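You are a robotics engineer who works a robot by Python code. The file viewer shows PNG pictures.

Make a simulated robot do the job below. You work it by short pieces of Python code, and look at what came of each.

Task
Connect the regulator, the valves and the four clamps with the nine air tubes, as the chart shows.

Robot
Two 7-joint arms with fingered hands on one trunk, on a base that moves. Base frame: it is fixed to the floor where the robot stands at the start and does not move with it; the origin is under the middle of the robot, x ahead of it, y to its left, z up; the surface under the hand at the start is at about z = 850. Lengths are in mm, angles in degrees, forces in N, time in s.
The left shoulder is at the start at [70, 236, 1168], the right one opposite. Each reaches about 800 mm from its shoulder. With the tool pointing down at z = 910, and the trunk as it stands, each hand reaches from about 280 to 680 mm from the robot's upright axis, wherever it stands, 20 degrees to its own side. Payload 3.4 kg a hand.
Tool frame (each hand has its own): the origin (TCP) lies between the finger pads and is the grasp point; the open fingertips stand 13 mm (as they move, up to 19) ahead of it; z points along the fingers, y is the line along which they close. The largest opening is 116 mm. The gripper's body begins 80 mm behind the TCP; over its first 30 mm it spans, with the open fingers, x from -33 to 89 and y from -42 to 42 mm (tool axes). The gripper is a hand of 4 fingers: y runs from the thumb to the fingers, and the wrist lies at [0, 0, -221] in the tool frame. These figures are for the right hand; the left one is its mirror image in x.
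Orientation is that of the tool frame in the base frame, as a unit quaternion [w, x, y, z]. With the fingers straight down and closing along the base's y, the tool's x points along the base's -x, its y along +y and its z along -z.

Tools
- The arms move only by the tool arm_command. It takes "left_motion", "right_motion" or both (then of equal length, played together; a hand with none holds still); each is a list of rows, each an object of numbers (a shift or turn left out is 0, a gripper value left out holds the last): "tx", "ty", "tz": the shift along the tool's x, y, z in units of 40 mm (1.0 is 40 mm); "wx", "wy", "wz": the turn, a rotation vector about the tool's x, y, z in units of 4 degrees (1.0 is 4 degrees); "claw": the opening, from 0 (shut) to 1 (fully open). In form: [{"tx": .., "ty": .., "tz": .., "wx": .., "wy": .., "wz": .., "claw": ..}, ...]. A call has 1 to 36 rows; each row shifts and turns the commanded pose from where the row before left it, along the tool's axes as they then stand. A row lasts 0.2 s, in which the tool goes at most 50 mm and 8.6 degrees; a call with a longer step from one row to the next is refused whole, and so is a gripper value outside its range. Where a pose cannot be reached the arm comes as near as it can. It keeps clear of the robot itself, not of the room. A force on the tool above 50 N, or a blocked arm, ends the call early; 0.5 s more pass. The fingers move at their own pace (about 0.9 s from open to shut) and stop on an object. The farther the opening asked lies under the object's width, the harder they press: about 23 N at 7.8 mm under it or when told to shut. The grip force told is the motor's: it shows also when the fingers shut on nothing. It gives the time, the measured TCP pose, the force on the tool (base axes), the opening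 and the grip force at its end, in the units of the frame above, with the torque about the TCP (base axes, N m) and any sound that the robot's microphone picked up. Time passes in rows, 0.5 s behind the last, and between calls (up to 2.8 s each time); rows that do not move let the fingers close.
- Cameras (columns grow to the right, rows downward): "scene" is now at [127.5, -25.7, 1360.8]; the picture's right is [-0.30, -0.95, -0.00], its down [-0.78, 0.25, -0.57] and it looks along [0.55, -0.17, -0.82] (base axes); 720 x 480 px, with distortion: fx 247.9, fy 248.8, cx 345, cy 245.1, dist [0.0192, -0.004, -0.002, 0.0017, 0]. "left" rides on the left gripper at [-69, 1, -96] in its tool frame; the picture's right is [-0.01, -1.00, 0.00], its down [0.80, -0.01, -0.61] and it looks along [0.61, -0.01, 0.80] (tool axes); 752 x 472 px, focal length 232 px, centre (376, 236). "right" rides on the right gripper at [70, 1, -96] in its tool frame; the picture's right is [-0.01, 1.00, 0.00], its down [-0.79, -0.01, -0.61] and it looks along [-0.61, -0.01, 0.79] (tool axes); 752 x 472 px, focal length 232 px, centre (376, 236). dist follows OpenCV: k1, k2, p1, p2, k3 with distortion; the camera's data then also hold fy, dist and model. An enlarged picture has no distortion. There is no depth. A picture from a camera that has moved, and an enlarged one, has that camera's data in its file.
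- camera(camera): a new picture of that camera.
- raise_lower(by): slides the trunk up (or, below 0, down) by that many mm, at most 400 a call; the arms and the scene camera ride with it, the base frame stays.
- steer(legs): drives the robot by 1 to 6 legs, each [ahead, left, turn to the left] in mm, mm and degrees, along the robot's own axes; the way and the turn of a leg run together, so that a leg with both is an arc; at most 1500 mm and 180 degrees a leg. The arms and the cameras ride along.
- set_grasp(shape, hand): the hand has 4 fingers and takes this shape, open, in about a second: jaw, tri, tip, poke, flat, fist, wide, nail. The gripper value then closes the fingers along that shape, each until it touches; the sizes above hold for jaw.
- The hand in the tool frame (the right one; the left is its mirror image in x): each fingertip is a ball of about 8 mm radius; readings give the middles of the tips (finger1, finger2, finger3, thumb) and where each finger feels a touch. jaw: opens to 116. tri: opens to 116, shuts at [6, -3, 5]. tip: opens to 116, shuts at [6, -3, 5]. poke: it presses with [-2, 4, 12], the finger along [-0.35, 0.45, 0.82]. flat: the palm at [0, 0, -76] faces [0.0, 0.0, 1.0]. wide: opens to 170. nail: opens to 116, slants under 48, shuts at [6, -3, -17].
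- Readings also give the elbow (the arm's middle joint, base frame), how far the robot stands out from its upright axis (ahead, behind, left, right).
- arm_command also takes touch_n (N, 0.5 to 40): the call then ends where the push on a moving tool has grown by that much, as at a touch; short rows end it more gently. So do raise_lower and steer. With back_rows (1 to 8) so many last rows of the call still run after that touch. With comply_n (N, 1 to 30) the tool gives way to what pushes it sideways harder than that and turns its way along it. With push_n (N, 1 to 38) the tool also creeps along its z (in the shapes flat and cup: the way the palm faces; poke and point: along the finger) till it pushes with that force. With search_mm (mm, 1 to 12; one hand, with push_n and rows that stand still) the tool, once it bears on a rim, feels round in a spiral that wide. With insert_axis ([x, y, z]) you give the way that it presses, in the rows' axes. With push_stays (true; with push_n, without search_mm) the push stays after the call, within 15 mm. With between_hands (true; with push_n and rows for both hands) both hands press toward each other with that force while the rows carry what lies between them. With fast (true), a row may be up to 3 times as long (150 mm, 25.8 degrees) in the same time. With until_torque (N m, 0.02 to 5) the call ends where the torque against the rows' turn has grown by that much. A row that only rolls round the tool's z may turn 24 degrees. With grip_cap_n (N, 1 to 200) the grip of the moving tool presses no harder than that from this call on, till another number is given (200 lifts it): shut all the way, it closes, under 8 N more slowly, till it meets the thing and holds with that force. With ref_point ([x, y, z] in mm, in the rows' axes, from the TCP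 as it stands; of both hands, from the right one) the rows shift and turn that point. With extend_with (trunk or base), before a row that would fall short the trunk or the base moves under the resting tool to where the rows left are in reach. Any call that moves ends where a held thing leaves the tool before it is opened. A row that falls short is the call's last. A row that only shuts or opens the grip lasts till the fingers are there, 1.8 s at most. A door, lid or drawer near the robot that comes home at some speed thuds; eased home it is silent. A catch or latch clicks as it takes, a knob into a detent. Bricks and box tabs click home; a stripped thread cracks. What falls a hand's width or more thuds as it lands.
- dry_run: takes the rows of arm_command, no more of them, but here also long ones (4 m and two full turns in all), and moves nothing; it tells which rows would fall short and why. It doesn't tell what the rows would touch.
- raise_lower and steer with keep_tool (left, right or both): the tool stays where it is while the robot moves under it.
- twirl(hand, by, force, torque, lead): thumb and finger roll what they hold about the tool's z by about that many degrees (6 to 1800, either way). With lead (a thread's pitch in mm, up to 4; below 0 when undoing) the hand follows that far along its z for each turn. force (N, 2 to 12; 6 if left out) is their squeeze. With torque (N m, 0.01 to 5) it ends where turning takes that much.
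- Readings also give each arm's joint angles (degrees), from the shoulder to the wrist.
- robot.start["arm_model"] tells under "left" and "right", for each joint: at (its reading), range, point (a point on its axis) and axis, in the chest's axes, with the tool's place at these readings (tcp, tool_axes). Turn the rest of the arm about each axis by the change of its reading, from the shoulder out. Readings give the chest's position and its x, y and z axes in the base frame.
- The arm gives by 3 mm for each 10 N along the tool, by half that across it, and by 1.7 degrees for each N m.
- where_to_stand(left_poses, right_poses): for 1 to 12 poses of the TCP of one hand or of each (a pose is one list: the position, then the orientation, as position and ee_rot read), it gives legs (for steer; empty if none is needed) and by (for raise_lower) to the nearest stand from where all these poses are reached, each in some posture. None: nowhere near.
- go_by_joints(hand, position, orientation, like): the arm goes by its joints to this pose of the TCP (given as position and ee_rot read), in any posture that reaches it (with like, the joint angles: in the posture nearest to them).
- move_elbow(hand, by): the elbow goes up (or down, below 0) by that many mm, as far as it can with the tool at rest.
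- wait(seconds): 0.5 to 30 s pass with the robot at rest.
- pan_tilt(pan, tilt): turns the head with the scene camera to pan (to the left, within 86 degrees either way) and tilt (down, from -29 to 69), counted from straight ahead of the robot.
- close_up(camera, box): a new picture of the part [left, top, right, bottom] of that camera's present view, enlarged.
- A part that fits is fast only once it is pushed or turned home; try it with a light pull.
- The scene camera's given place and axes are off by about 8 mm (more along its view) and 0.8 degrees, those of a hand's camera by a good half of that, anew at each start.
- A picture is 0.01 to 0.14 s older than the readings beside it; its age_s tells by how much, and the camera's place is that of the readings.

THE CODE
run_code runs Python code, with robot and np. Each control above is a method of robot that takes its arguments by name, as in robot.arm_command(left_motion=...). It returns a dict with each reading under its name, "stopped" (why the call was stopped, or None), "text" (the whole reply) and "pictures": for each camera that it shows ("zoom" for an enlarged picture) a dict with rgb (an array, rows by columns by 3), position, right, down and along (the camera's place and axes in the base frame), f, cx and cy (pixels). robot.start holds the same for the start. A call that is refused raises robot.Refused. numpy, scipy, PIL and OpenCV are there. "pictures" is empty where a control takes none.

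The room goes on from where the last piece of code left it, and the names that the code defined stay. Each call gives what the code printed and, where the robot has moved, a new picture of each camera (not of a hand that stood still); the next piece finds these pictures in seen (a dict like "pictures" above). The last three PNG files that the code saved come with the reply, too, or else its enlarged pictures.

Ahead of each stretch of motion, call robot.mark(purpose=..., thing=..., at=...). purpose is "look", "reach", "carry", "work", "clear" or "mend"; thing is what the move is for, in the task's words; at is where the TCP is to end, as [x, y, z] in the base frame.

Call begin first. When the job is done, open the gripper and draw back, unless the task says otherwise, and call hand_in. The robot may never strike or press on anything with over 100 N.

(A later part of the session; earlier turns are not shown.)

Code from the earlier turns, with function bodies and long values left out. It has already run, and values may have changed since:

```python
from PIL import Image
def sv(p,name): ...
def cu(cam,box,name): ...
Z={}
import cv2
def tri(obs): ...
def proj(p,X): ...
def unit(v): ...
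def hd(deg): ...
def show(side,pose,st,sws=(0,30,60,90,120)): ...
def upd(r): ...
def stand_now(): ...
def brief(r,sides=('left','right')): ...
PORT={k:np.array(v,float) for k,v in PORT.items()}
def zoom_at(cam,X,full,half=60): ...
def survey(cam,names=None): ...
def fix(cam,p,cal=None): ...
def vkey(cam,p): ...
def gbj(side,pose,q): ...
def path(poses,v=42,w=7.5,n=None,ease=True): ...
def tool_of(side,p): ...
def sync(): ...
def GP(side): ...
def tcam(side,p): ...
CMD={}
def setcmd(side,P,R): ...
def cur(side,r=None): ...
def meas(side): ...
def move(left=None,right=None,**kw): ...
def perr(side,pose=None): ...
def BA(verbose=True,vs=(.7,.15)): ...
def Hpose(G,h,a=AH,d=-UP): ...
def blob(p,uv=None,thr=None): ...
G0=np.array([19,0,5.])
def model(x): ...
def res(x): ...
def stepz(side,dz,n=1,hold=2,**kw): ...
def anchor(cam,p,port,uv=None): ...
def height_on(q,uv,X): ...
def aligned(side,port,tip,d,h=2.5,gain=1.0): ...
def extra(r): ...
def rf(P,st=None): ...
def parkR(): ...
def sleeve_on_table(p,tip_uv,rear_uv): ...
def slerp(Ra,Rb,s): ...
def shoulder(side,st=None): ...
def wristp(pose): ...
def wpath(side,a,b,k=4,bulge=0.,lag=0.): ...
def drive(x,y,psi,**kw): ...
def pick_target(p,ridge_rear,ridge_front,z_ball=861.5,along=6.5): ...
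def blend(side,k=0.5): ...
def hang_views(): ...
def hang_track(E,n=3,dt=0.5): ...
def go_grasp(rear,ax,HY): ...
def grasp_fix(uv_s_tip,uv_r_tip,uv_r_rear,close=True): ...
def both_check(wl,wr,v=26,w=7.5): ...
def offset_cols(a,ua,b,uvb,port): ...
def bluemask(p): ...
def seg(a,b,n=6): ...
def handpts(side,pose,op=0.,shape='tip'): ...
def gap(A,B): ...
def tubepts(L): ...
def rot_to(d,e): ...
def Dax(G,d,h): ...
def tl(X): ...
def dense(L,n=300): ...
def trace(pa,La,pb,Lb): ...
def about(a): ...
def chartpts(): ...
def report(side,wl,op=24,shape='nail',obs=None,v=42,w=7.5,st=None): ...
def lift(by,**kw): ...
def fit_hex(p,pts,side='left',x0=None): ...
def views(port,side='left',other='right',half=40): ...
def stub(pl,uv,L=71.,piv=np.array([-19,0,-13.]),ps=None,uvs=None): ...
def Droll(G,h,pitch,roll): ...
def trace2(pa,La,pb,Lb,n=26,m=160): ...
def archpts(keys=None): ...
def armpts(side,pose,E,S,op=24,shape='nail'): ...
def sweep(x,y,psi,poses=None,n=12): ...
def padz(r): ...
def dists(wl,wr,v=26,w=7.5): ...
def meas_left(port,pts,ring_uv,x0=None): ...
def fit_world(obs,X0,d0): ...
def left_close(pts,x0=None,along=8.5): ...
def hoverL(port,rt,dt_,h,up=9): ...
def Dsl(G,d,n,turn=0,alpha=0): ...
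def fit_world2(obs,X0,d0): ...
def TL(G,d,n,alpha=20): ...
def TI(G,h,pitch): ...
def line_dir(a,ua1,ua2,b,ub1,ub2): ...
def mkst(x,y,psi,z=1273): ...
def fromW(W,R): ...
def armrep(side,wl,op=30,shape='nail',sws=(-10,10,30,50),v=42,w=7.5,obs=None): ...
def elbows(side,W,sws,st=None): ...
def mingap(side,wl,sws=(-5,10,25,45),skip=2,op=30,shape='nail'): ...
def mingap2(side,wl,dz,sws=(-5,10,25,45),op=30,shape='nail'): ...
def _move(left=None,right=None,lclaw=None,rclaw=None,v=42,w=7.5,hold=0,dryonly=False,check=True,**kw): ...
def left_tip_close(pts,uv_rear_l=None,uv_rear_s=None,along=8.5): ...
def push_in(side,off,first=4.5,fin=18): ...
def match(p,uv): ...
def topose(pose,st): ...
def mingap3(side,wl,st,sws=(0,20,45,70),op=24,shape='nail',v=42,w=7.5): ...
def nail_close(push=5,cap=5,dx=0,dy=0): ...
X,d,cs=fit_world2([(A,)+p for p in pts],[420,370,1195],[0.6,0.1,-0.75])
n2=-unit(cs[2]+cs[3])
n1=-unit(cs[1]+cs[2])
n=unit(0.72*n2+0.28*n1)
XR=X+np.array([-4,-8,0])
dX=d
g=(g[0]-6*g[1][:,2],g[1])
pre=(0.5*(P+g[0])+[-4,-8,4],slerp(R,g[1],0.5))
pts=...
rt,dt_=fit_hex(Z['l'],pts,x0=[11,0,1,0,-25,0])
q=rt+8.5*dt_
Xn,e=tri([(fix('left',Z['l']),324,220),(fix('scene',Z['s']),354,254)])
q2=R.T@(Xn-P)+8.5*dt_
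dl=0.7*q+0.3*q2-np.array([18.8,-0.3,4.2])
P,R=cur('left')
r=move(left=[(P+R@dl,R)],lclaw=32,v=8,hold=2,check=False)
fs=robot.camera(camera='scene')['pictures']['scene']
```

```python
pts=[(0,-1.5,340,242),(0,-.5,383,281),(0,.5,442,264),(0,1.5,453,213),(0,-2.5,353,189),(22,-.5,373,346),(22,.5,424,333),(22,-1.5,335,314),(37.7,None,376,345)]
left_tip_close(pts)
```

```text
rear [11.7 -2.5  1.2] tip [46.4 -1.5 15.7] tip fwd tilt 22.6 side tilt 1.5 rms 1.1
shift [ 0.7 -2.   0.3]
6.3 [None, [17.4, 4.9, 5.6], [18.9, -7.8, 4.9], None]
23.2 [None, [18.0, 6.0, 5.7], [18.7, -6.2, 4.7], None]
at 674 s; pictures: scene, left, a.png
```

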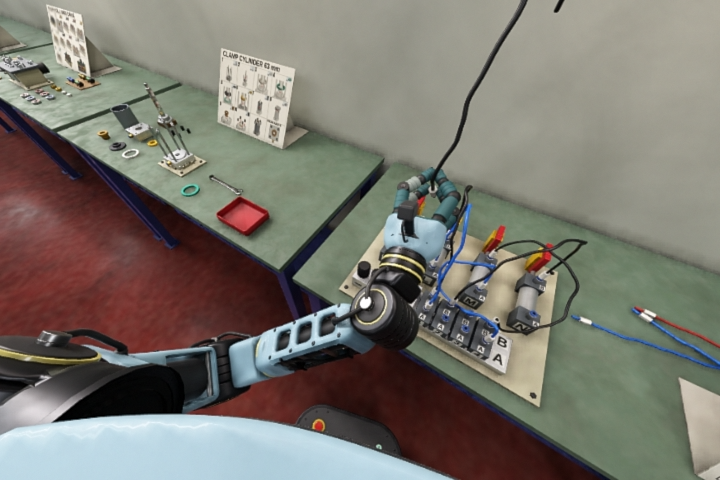

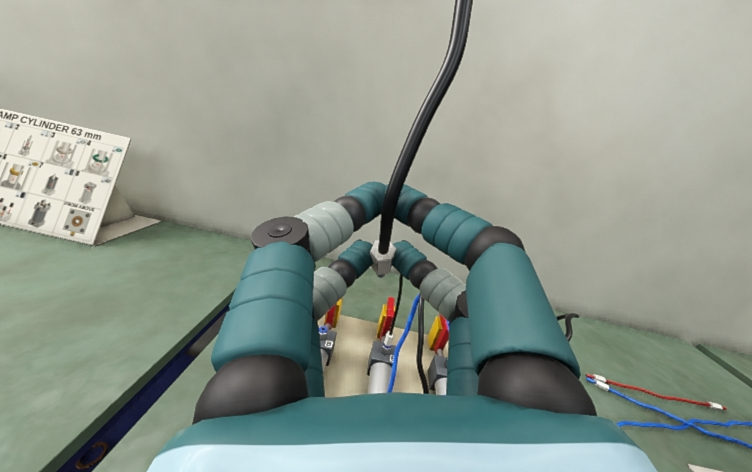

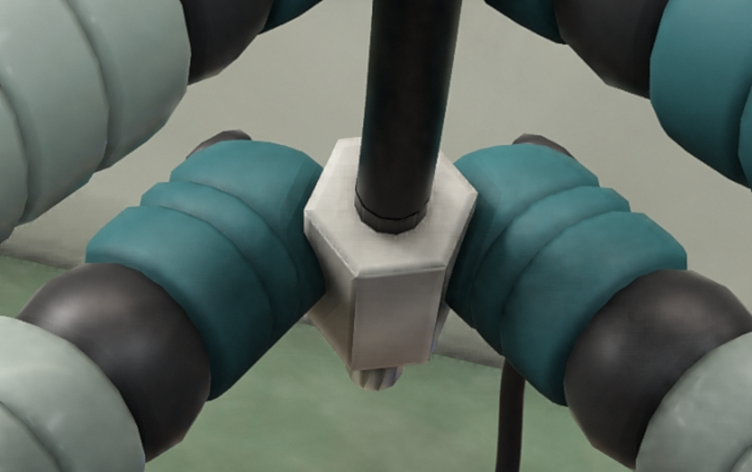

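```python
pts=[(0,-1.5,304,212),(0,-.5,355,276),(0,.5,444,266),(0,1.5,477,193),(0,-2.5,337,140),(22,-.5,352,370),(22,.5,430,363),(22,-1.5,307,318),(22,1.5,450,307),(37.7,None,376,368)]
rt,dt_=fit_hex(Z['l'],pts,x0=[11,0,1,0,-25,0])
hv=hoverL('KB',rt,dt_,-33,up=9);Pl,Rl=cur('left')
w1=(hv[0]+[-75,8,150],slerp(Rl,hv[1],0.6));w2=(hv[0]+[-8,2,40],hv[1])
wl=[w1,w2,hv];wr=[Hpose([460,285,1262],32)]
dists(wl,wr,v=24,w=6);both_check(wl,wr)
move(left=wl,right=wr,v=24,w=6,dryonly=True)
print([int(gap(handpts('left',p,4),archpts())) for p in path([cur('left')]+wl,24,6)],np.linalg.norm(wristp(hv)-shoulder('left')))
```

```text
rear [11.6 -1.2 -0.5] tip [46.5 -1.3 13.8] tip fwd tilt 22.4 side tilt -0.2 rms 2.3
[(291, 52), (283, 53), (271, 55), (262, 57), (256, 59), (253, 60), (253, 61), (255, 61), (259, 61), (265, 61), (273, 61), (282, 60), (293, 60), (304, 59), (316, 59), (329, 59), (334, 59)]
ends apart max 335 hands apart min 158
16 rows; every row is in reach
[80, 75, 64, 58, 53, 52, 54, 61, 60, 63, 63, 65, 69, 74, 78, 79, 80] 520.5198784690797
at 677 s; pictures: scene
```

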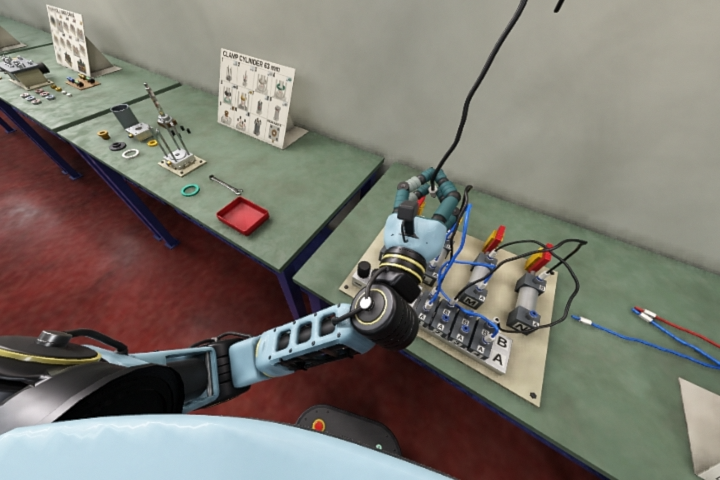

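```python
wr=[Hpose([470,288,1400],38),Hpose([460,285,1262],32)]
dists(wl,wr,v=24,w=6);assert both_check(wl,wr)
robot.mark(purpose="carry",thing="black tube, to clamp K port B",at=[float(x) for x in hv[0].round()])
r=move(left=wl,right=wr,v=24,w=6,hold=2);brief(r);perr('left')
Z['l']=cu('left',[346,230,416,310],'a.png')
fr=robot.camera(camera='right')['pictures']['right'];Z['o']=zoom_at('right',PORT['KB']+[0,0,20],fr,40);sv(Z['o'],'b.png')
fs=robot.camera(camera='scene')['pictures']['scene'];Z['s']=zoom_at('scene',PORT['KB']+[0,0,15],fs,25);sv(Z['s'],'c.png')
```

```text
[(291, 52), (284, 54), (276, 58), (272, 62), (272, 64), (275, 65), (278, 64), (281, 63), (285, 62), (289, 61), (295, 60), (301, 59), (308, 59), (315, 58), (323, 58), (331, 59), (334, 59)]
ends apart max 335 hands apart min 173
t 681.3 stopped: None | base [-85.7, 310.9, 9.5] chest z 1277.4
  left [593.8, 399.7, 984.0] F [-0.7, -0.2, 0.5] w 3.6 gf 22.9 q [ 62.  20. -83.  65.  44.  -9. 114.] E [ 167.  666. 1154.]
  right [468.2, 291.9, 1279.1] F [-0.2, 0.2, -0.2] w 4.3 gf 23.6 q [ 85.  41. -52. 111.  69. -92. -52.] E [ 271.  -32. 1274.]
  > left_touch: [-, [18.3, 5.5, 4.0], [19.3, -6.7, 4.2], -]
  > right_touch: [[18.2, 6.8, 4.2], -, -, [17.7, -5.3, 3.4]]
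  > left joints allow a turn about the tool's z of: [360.0, -130.0]
  > right joints allow a turn about the tool's z of: [240.0, -120.0]
  > stops so far: 1, the hardest at 51 N
  err left [ 1.4 -0.6 -1.2] [ 0.  -0.1  0.3]
at 681 s; pictures: scene, right, left, a.png, b.png, c.png
```

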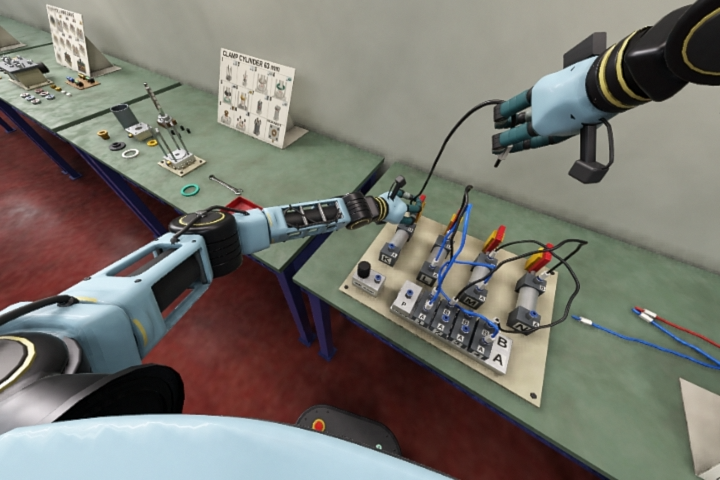

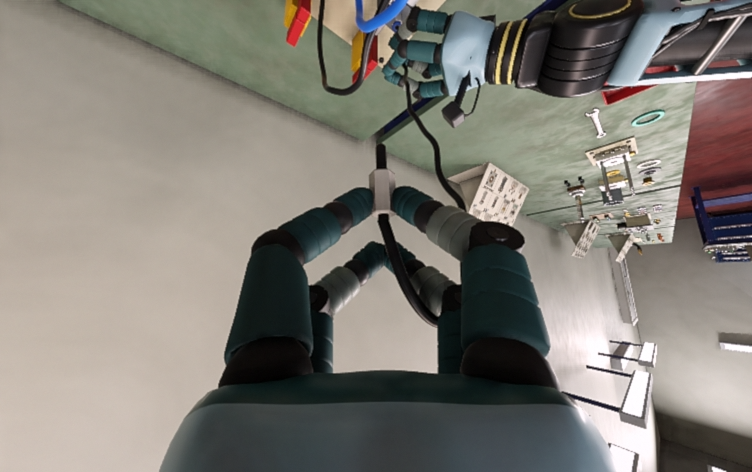

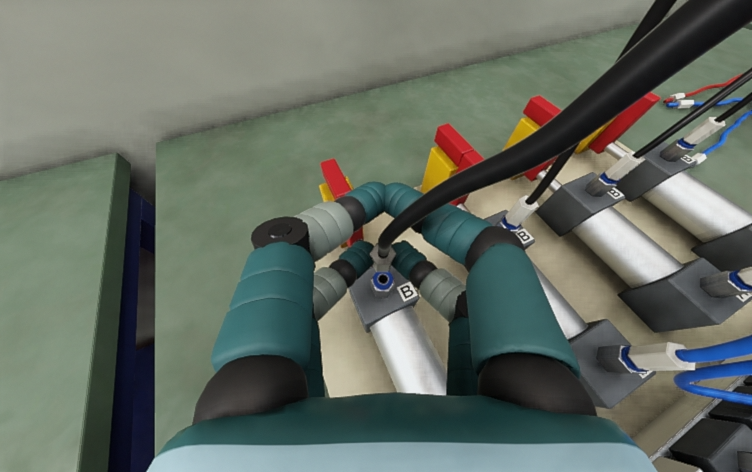

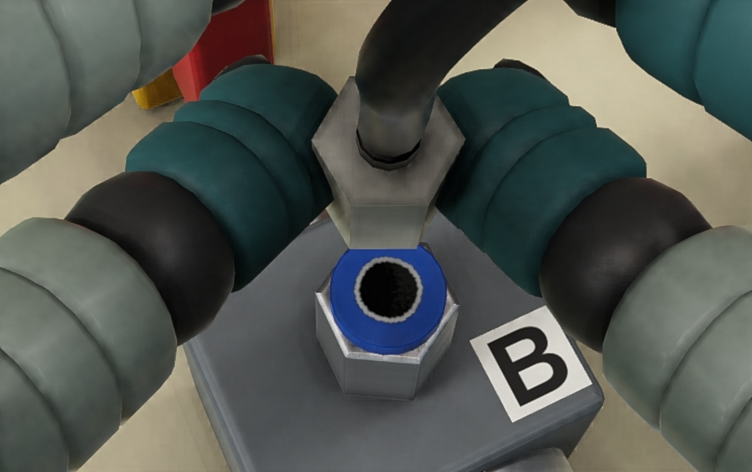

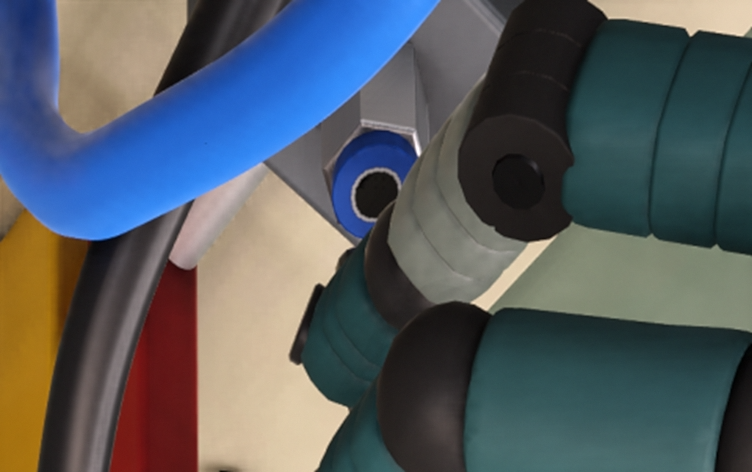

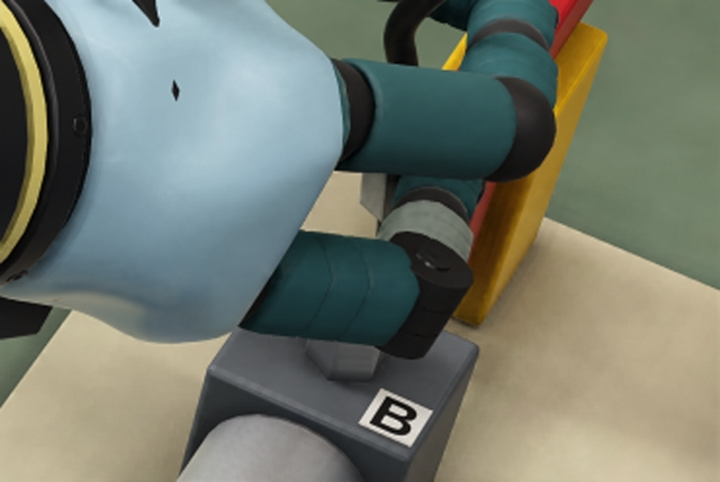

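```python
pts=[(0,-1.5,312,141),(0,-.5,348,205),(0,.5,429,206),(0,1.5,466,139),(0,-2.5,353,76),(22,-.5,349,248),(22,.5,418,248)]
tipW,dW=meas_left('KB',pts,(389,290),x0=[11,0,1,0,-30,0])
al=aligned('left','KB',tipW,dW,h=4.0,gain=1.15)
r=move(left=[al],v=8,w=5,hold=1);brief(r,['left']);perr('left')
Z['l']=cu('left',[346,230,416,310],'a.png')
fr=robot.camera(camera='right')['pictures']['right'];Z['o']=zoom_at('right',PORT['KB']+[0,0,20],fr,40);sv(Z['o'],'b.png')
```

```text
rear [11.1 -1.1 -4.1] tip [42.4 -1.8 16.9] tip fwd tilt 33.9 side tilt -1.0 rms 1.1
anchor shift [-0.21 -0.55  0.07] tip [ 4.53 -1.36 11.28] dir [ 0.16 -0.12 -0.98] tilt 11.5
t 683.0 stopped: None | base [-85.7, 310.9, 9.5] chest z 1274.6
  left [596.5, 395.6, 975.7] F [-0.3, -0.1, -0.2] w 3.6 gf 23.5 q [  79.   14. -106.   60.   72.  -15.  109.] E [ 200.  644. 1213.]
  > left_touch: [-, [18.8, 5.0, 3.6], [19.3, -6.7, 4.1], -]
  > right_touch: [[16.9, 7.5, 4.0], -, -, [17.5, -4.7, 3.3]]
  > left joints allow a turn about the tool's z of: [360.0, -120.0]
  > stops so far: 1, the hardest at 51 N
  err left [ 0.1  0.1 -0.9] [ 0.1 -0.3  0.1]
at 683 s; pictures: scene, left, a.png, b.png
```

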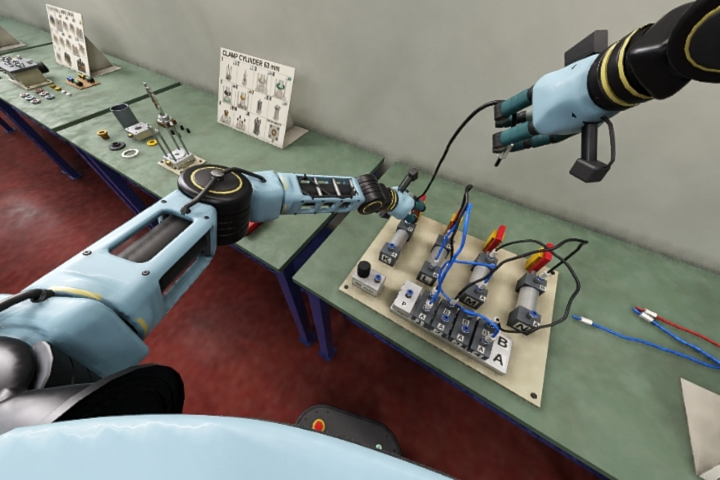

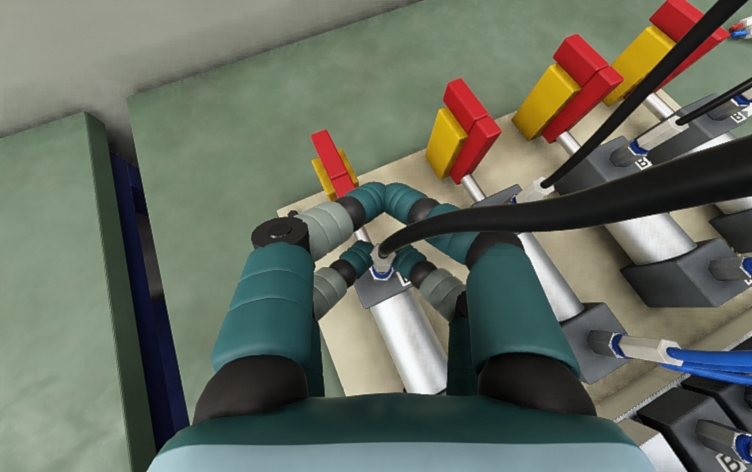

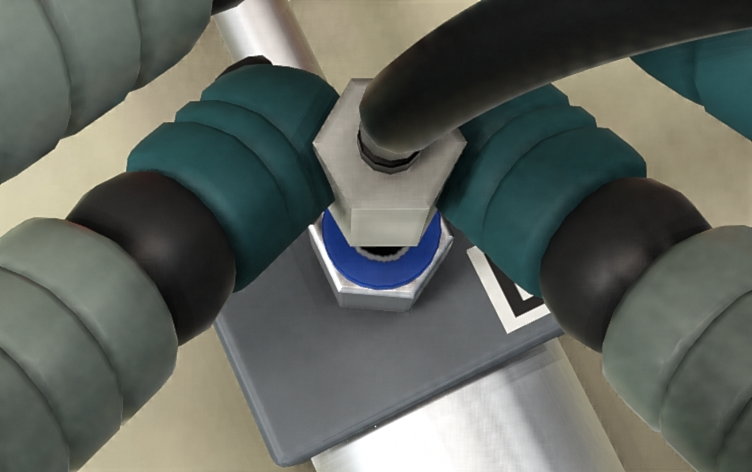

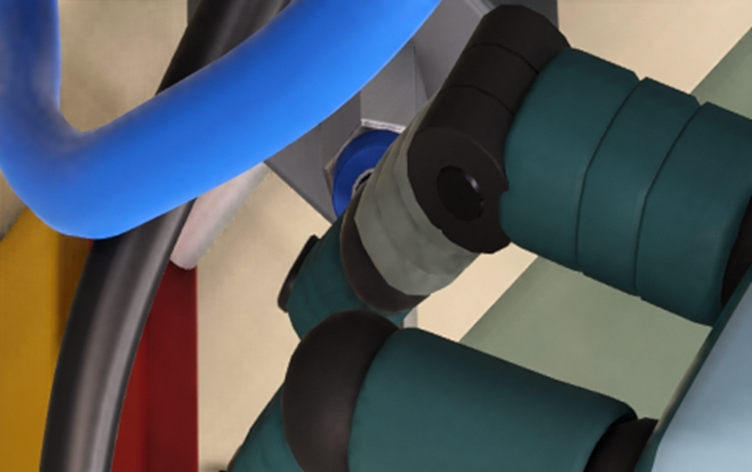

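```python
pts=[(0,-1.5,313,143),(0,-.5,349,208),(0,.5,431,208),(0,1.5,467,141),(0,-2.5,352,78),(22,-.5,349,246),(22,.5,418,246)]
tipW,dW=meas_left('KB',pts,(382,228),x0=[11,0,1,0,-30,0])
```

```text
rear [11.  -1.2 -4.5] tip [41.8 -1.7 17.1] tip fwd tilt 35.0 side tilt -0.7 rms 1.0
anchor shift [ 0.07 -0.73  0.08] tip [ 0.88 -0.1   4.72] dir [-0.    0.01 -1.  ] tilt 0.6
at 683 s; pictures: none, as the robot has not moved
```

```python
off=tipW-PORT['KB']
robot.mark(purpose="work",thing="black tube, into clamp K port B",at=[float(x) for x in (cur('left')[0]-off-[0,0,14]).round()])
r=push_in('left',off)
Z['l']=cu('left',[346,230,416,310],'a.png')
```

```text
enter None [596.4, 395.9, 966.9] [-0.1, -0.1, 3.5] []
 home None [597.0, 396.0, 957.6] [1.9, -1.1, 20.8] hand depth 14.3 gf 23.3 ['heard: snap']
at 687 s; pictures: scene, left, a.png
```

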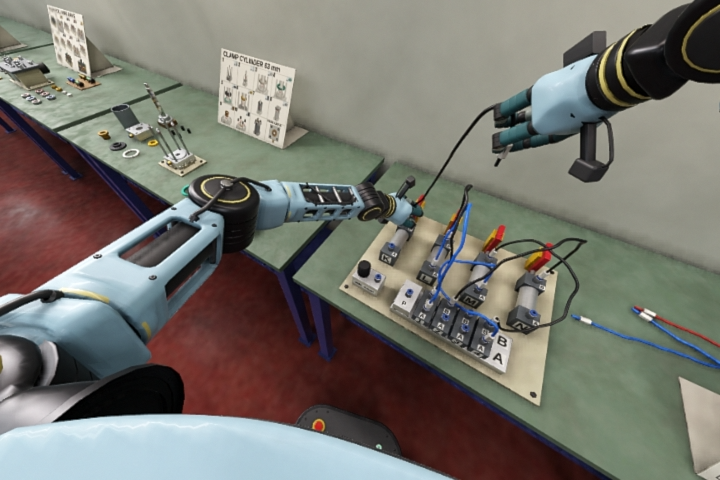

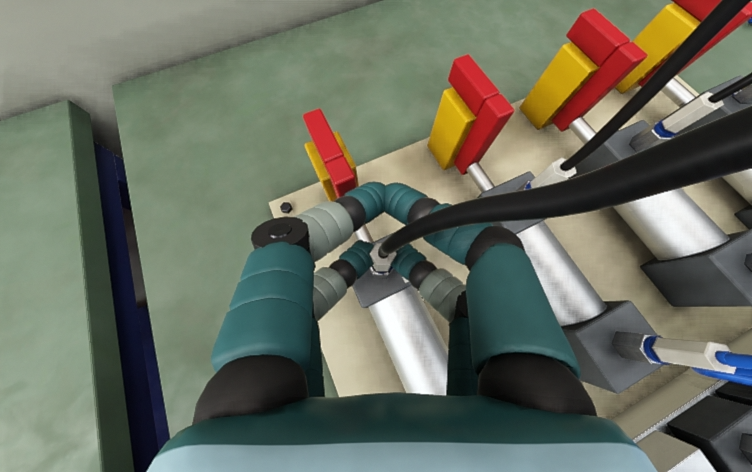

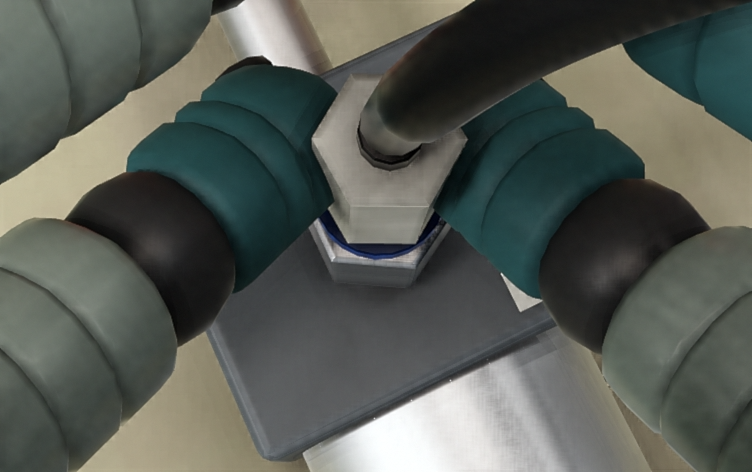

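```python
def release(side,op,up=4.0):
    P,R=cur(side);v=R.T@np.array([0,0,up])/40
    r=upd(robot.arm_command(**{side+'_motion':[{"claw":op/116,"tx":float(v[0]),"ty":float(v[1]),"tz":float(v[2])},{"tz":0}]}));CMD[side]=(P+[0,0,up],R);return r
Pm=meas('left')[0];R=cur('left')[1]
w1=(Pm-50*hd(-33)+[0,0,16],R);w2=TI([410,470,1045],-78,18)
robot.mark(purpose="clear",thing="black tube at clamp K port B",at=[float(x) for x in w2[0].round()])
r=release('left',40,5)
r=move(left=[w1,w2],v=30);brief(r,['left'])
hr=Hpose(PORT['3B']+[3,0,42],-3);m1=Hpose([385,215,1190],12);m2=Hpose(PORT['3B']+[-12,0,120],0)
move(right=[m1,m2,hr],v=24,dryonly=True)
for p in path([cur('right'),m1,m2,hr],24): 
    G=p[0]+p[1]@G0;print(G.round(),int(np.linalg.norm(G-PORT['KB']-[0,0,15])),int(np.linalg.norm(wristp(p)-shoulder('right'))),[int(gap(handpts('right',p,4),archpts([k]))) for k in ('1A','1B','2B','4A')])
```

```text
t 690.8 stopped: None | base [-85.7, 310.9, 9.5] chest z 1274.5
  left [410.8, 469.4, 1063.1] F [-0.5, -0.2, 0.8] w 40.4 gf 0.0 q [ 105.   42. -138.   88.   23.   48.  147.] E [ 128.  759. 1308.]
  > right_touch: [[17.5, 6.9, 3.7], -, -, [18.9, -5.4, 3.9]]
  > left joints allow a turn about the tool's z of: [360.0, -30.0]
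  > stops so far: 1, the hardest at 51 N
17 rows; right hand would fall short: row 9, 10, 11, 12 (row 9: joint 4 at its end (1 is at the shoulder); short by 16.0 mm and 1.0 degrees; another posture of the arm reaches the last pose; with extend_with the robot looks for a place from which the rows are in reach)
[ 460.  285. 1262.] 363 378 [102, 134, 190, 235]
[ 452.  277. 1258.] 364 366 [99, 133, 182, 229]
[ 437.  263. 1248.] 368 344 [94, 131, 167, 218]
[ 422.  250. 1238.] 370 322 [92, 130, 153, 208]
[ 409.  237. 1225.] 372 301 [90, 129, 139, 197]
[ 397.  226. 1211.] 373 281 [86, 130, 125, 186]
[ 386.  216. 1193.] 371 263 [82, 129, 111, 174]
[ 379.  209. 1173.] 365 249 [80, 123, 97, 160]
[ 373.  203. 1153.] 359 236 [78, 118, 83, 145]
[ 368.  198. 1131.] 353 226 [74, 112, 73, 130]
[ 364.  194. 1110.] 347 220 [70, 106, 57, 117]
[ 361.  191. 1088.] 341 216 [63, 99, 46, 104]
[ 359.  189. 1065.] 335 217 [57, 90, 36, 84]
[ 358.  188. 1043.] 329 222 [50, 82, 24, 63]
[ 360.  188. 1020.] 321 230 [47, 71, 13, 43]
[364. 188. 998.] 314 242 [45, 57, 6, 25]
[370. 188. 977.] 306 257 [40, 45, 0, 13]
[373. 188. 967.] 303 265 [39, 40, -1, 9]
at 691 s; pictures: scene, left
```

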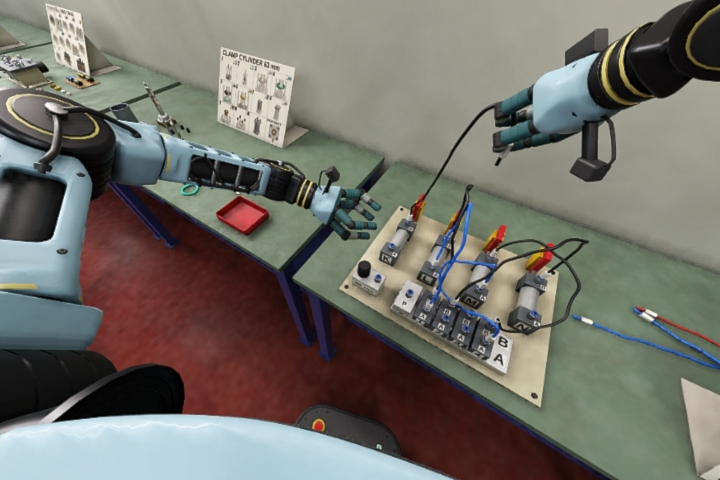

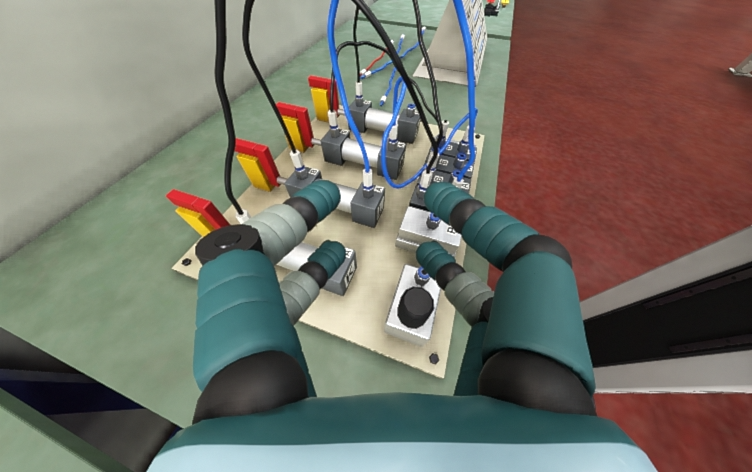

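```python
hr=Hpose(PORT['3B']+[3,0,42],-6);m1=Hpose([420,238,1195],8);m15=Hpose([380,200,1125],-16);m2=Hpose(PORT['3B']+[-4,0,105],-18)
wr=[m1,m15,m2,hr]
move(right=wr,v=22,w=6,dryonly=True)
for p in path([cur('right')]+wr,22,6): 
    G=p[0]+p[1]@G0;print(G.round(),int(np.linalg.norm(G+[0,0,60]-PORT['KB']-[0,0,24])),int(np.linalg.norm(wristp(p)-shoulder('right'))),[int(gap(handpts('right',p,4),archpts([k]))) for k in ('1A','1B','2B','4A')])
```

```text
17 rows; every row is in reach
[ 460.  285. 1262.] 408 378 [102, 134, 190, 235]
[ 455.  278. 1254.] 404 367 [95, 128, 180, 225]
[ 446.  267. 1238.] 397 348 [82, 118, 160, 208]
[ 436.  256. 1223.] 391 330 [72, 109, 141, 192]
[ 427.  245. 1207.] 386 314 [66, 103, 123, 176]
[ 417.  235. 1191.] 382 300 [62, 100, 107, 162]
[ 407.  225. 1175.] 379 287 [60, 101, 92, 150]
[ 397.  215. 1160.] 378 275 [61, 103, 80, 139]
[ 387.  206. 1144.] 377 267 [60, 105, 70, 128]
[ 380.  200. 1125.] 371 265 [54, 101, 63, 116]
[ 375.  196. 1105.] 364 258 [50, 95, 48, 103]
[ 371.  193. 1084.] 357 254 [46, 88, 37, 92]
[ 368.  190. 1062.] 349 252 [42, 79, 25, 79]
[ 366.  189. 1041.] 341 255 [41, 69, 15, 63]
[ 366.  188. 1019.] 333 256 [41, 59, 8, 44]
[368. 188. 998.] 324 258 [39, 52, 4, 26]
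[371. 188. 976.] 315 264 [38, 43, 0, 12]
[373. 188. 967.] 311 268 [38, 40, -2, 8]
at 691 s; pictures: scene
```

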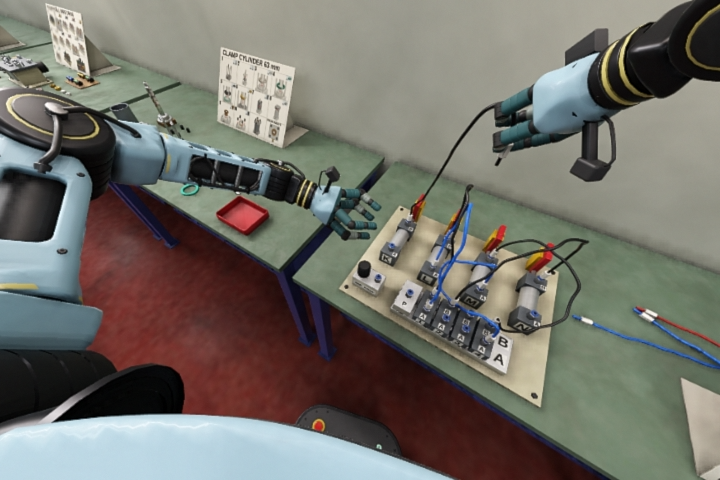

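```python
robot.mark(purpose="carry",thing="black tube, to valve 3 port B",at=[float(x) for x in hr[0].round()])
r=move(right=wr,v=20,w=6,hold=2);brief(r,['right']);perr('right')
Z['r']=cu('right',[316,100,446,230],'a.png')
fl=robot.camera(camera='left')['pictures']['left'];Z['o']=zoom_at('left',PORT['3B']+[0,0,20],fl,30);sv(Z['o'],'b.png');sv(fl,'c.png')
```

```text
t 695.0 stopped: None | base [-85.7, 310.9, 9.5] chest z 1277.5
  right [382.7, 187.9, 984.6] F [0.8, 0.8, 1.7] w 4.3 gf 22.4 q [  71.   58. -100.  136.   22.  -88.   13.] E [ 218.  -91. 1216.]
  > right_touch: [[18.9, 6.9, 4.1], -, -, [18.0, -5.0, 4.8]]
  > right joints allow a turn about the tool's z of: [240.0, -210.0]
  > stops so far: 1, the hardest at 51 N
  err right [-1.1  0.5  1.2] [-0.3 -0.  -0.1]
at 695 s; pictures: scene, right, a.png, b.png, c.png
```

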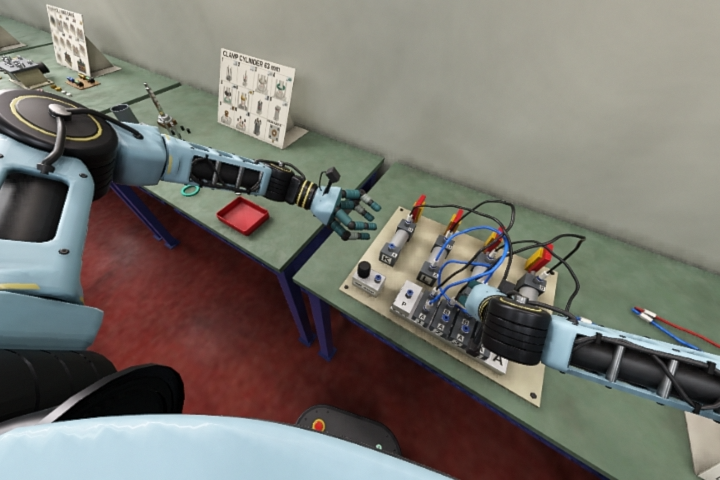

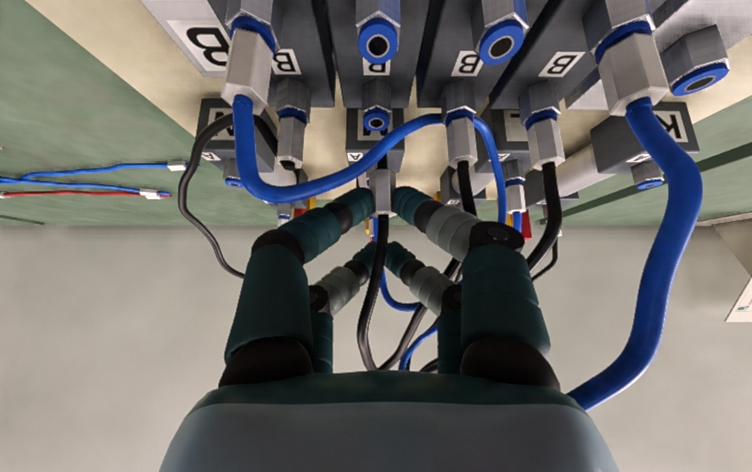

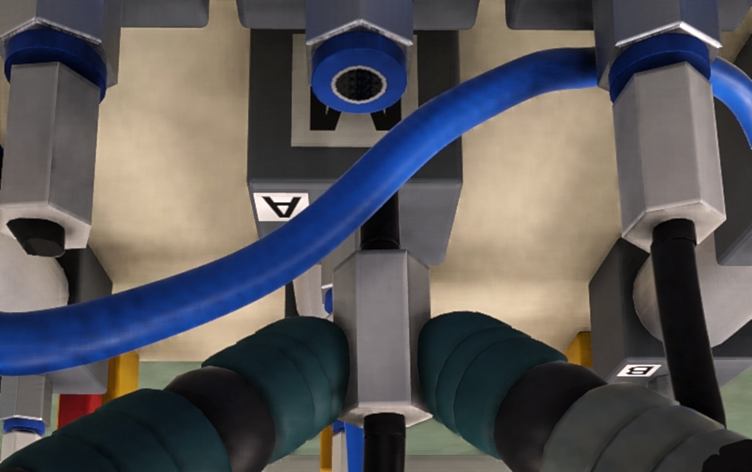

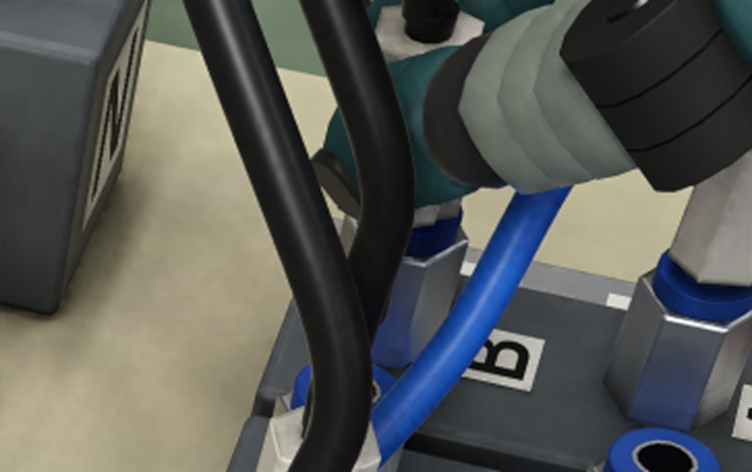

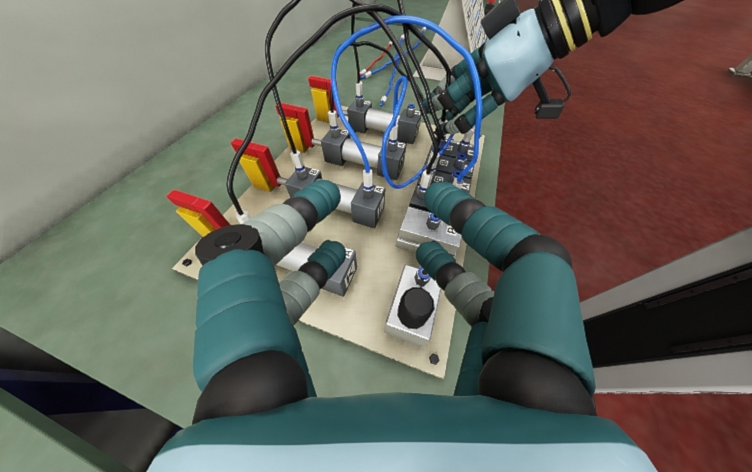

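```python
a=anchor('right',Z['r'],'3B',(359,85));b=anchor('left',Z['o'],'3B',(344,392));print(b['position']-fix('left',Z['o'])['position'])
pr=[(0,-.5,357,405),(0,.5,413,405),(0,-1.5,336,418),(0,1.5,434,419),(22,-.5,355,250),(22,.5,408,250),(22,-1.5,334,265),(22,1.5,430,266)]
X,d,cs=fit_world2([(a,)+p for p in pr],PORT['3B']+[0,0,50],[0,0,-1]);print('right only tip',X+37.7*d-PORT['3B'],X-PORT['3B'])
rear,e=tri([(a,385,420),(b,432,28)]);print('rear',rear-PORT['3B'],e)
P,R=meas('right');print('pinch',P+R@G0-PORT['3B'])
Z['o2']=zoom_at('left',PORT['3B']+[0,0,35],fl,24);sv(Z['o2'],'a.png')
fs=robot.camera(camera='scene')['pictures']['scene'];Z['s']=zoom_at('scene',PORT['3B']+[0,0,15],fs,25);sv(Z['s'],'b.png')
```

```text
[-0.64 -0.55  0.89]
rear [372.4 191.6 975.3] dir [-0.04 -0.   -1.  ] tilt 2.3 az -176.0 rms 1.5
right only tip [ 0.88  2.96 12.67] [ 2.36  3.07 50.34]
rear [ 1.26  3.11 51.4 ] [0.36, 0.36]
pinch [ 1.94  0.46 43.24]
at 695 s; pictures: a.png, b.png
```

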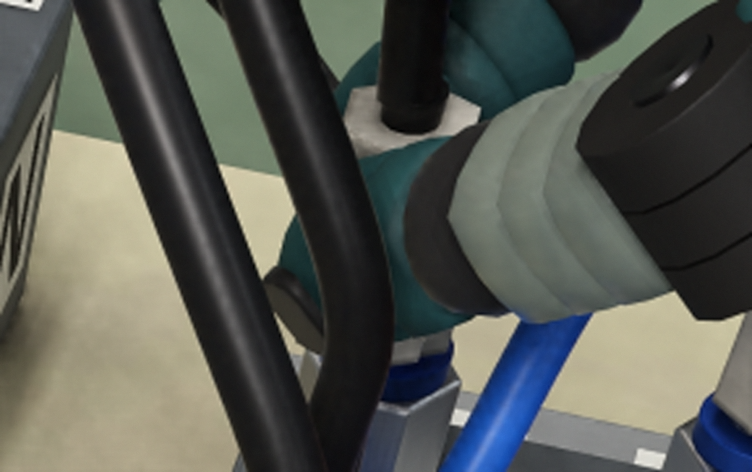

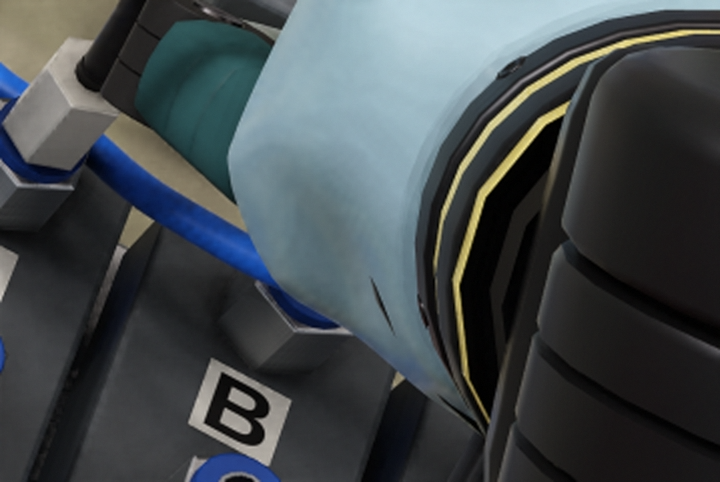

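```python
Z['o3']=zoom_at('left',PORT['3B']+[0,0,24],fl,18);q=fix('left',Z['o3']);q['position']=b['position']
im=Z['o3']['rgb'].astype('f4');im=(255*(im/255)**0.55).astype('u1').copy()
Xr=0.5*(X+rear)
for s,rad in ((0,6.9),(22,6.9),(37.7,3)):
    for t in np.linspace(0,2*np.pi,24):
        u=proj(q,Xr+s*d+rad*np.array([np.cos(t),np.sin(t),0]));cv2.circle(im,tuple(int(v) for v in u),2,(255,0,0),-1)
for t in np.linspace(0,2*np.pi,24):
    u=proj(q,PORT['3B']+7*np.array([np.cos(t),np.sin(t),0]));cv2.circle(im,tuple(int(v) for v in u),2,(0,255,0),-1)
Image.fromarray(im).save('a.png')
```

```text
at 695 s; pictures: a.png
```

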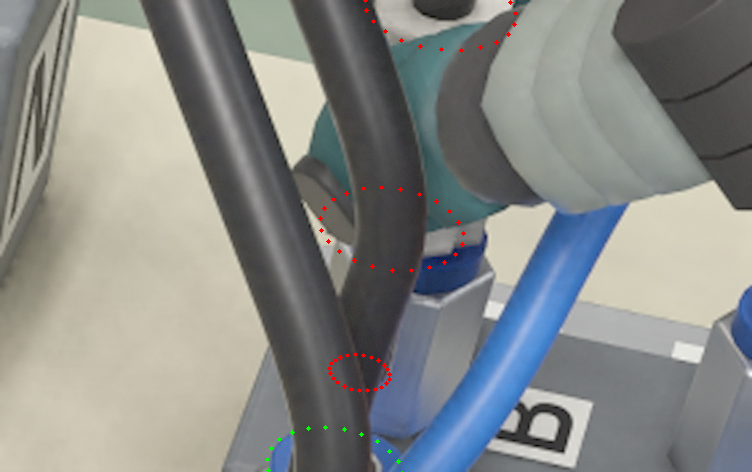

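```python
off=np.array([1.7,3.0,13.2])
robot.mark(purpose="work",thing="black tube, into valve 3 port B",at=[float(x) for x in (cur('right')[0]-off-[0,0,14]).round()])
r=push_in('right',off)
Z['r']=cu('right',[336,135,426,205],'a.png')
fl=robot.camera(camera='left')['pictures']['left'];Z['o']=zoom_at('left',PORT['3B']+[0,0,14],fl,30);sv(Z['o'],'b.png');sv(fl,'c.png')
```

```text
enter None [381.7, 186.3, 966.4] [1.0, 1.1, 5.8] []
 home stopped in row 8 (righ [382.3, 186.7, 955.5] [0.3, -1.0, 6.7] hand depth 14.7 gf 22.6 ['heard: snap']
at 700 s; pictures: scene, right, a.png, b.png, c.png
```

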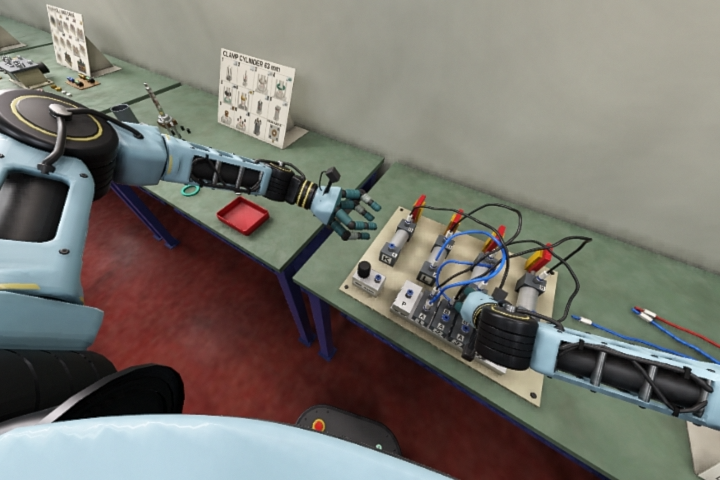

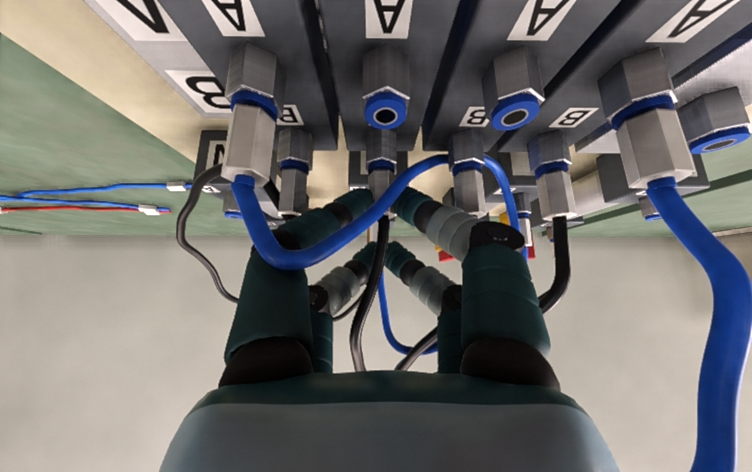

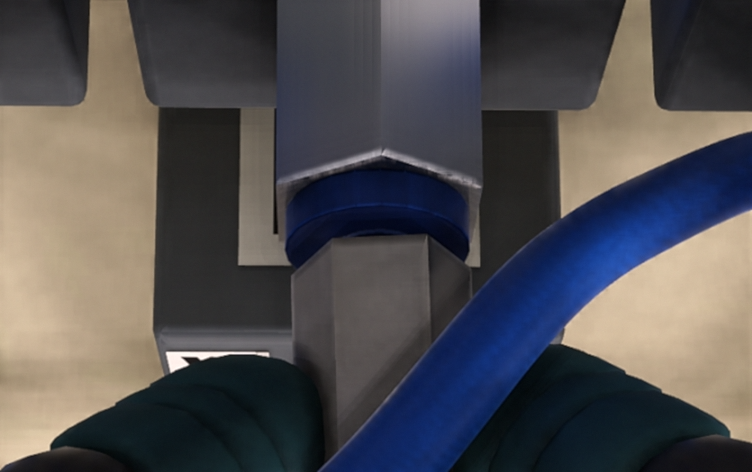

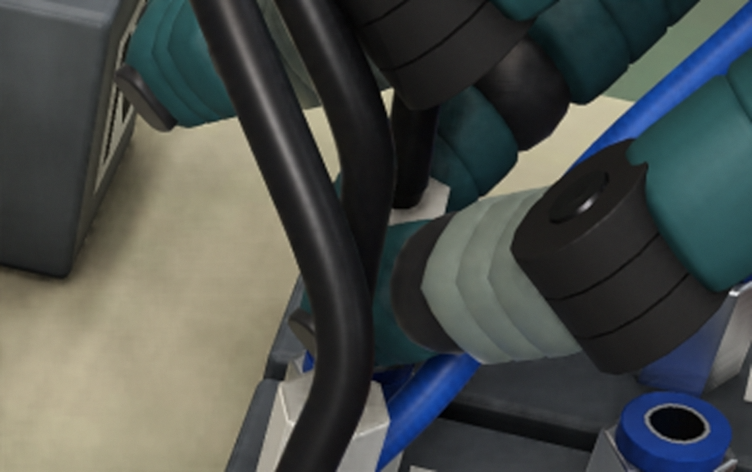

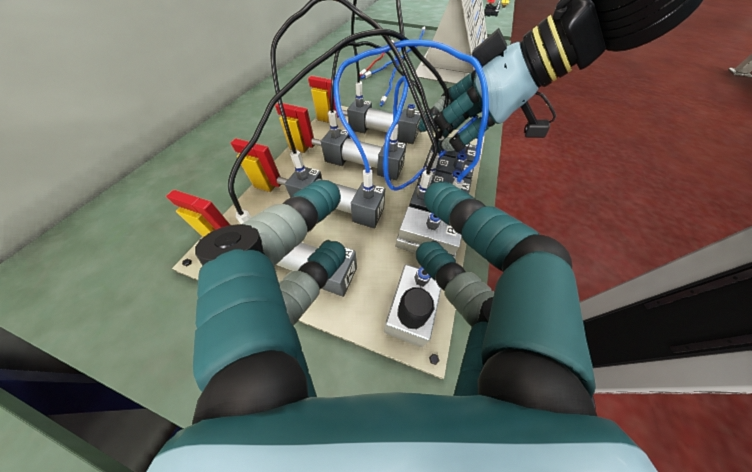

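```python
Pm=meas('right')[0];R=cur('right')[1]
w1=(Pm-30*R[:,2],R);w2=Hpose([338,184,1012],-8,a=62);w3=Hpose([345,135,1120],8,a=66)
wr=[w1,w2,w3,parkR()]
move(right=wr,v=28,dryonly=True)
print([int(np.linalg.norm(wristp(p)-shoulder('right'))) for p in path([cur('right')]+wr,28)])
print([int(gap(handpts('right',p,22),archpts(['2B']))) for p in path([cur('right')]+wr,28)])
```

```text
17 rows; every row is in reach
[285, 272, 254, 250, 250, 244, 243, 247, 255, 258, 264, 274, 288, 304, 322, 341, 362, 372]
[-4, -1, 8, 16, 24, 36, 48, 58, 72, 86, 99, 113, 131, 151, 167, 186, 206, 216]
at 700 s; pictures: scene
```

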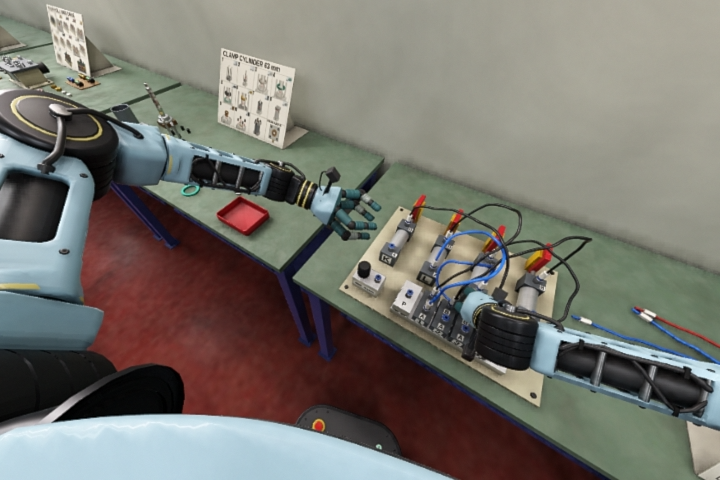

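```python
robot.mark(purpose="clear",thing="black tube at valve 3 port B",at=[float(x) for x in w3[0].round()])
r=release('right',22,1.5)
r=move(right=[w1,w2,w3],v=22,w=6);brief(r,['right'])
fl=robot.camera(camera='left')['pictures']['left'];sv(fl,'a.png')
Z['s']=cu('scene',[380,180,600,360],'b.png')
```

```text
t 703.6 stopped: None | base [-85.7, 310.9, 9.5] chest z 1277.5
  right [358.8, 135.1, 1129.8] F [-0.1, -0.7, -1.2] w 22.0 gf 0.0 q [ 87.  80. -74. 141.  78. -87. -28.] E [ 143. -154. 1282.]
  > right joints allow a turn about the tool's z of: [200.0, -140.0]
  > stops so far: 1, the hardest at 51 N
at 704 s; pictures: scene, right, a.png, b.png
```

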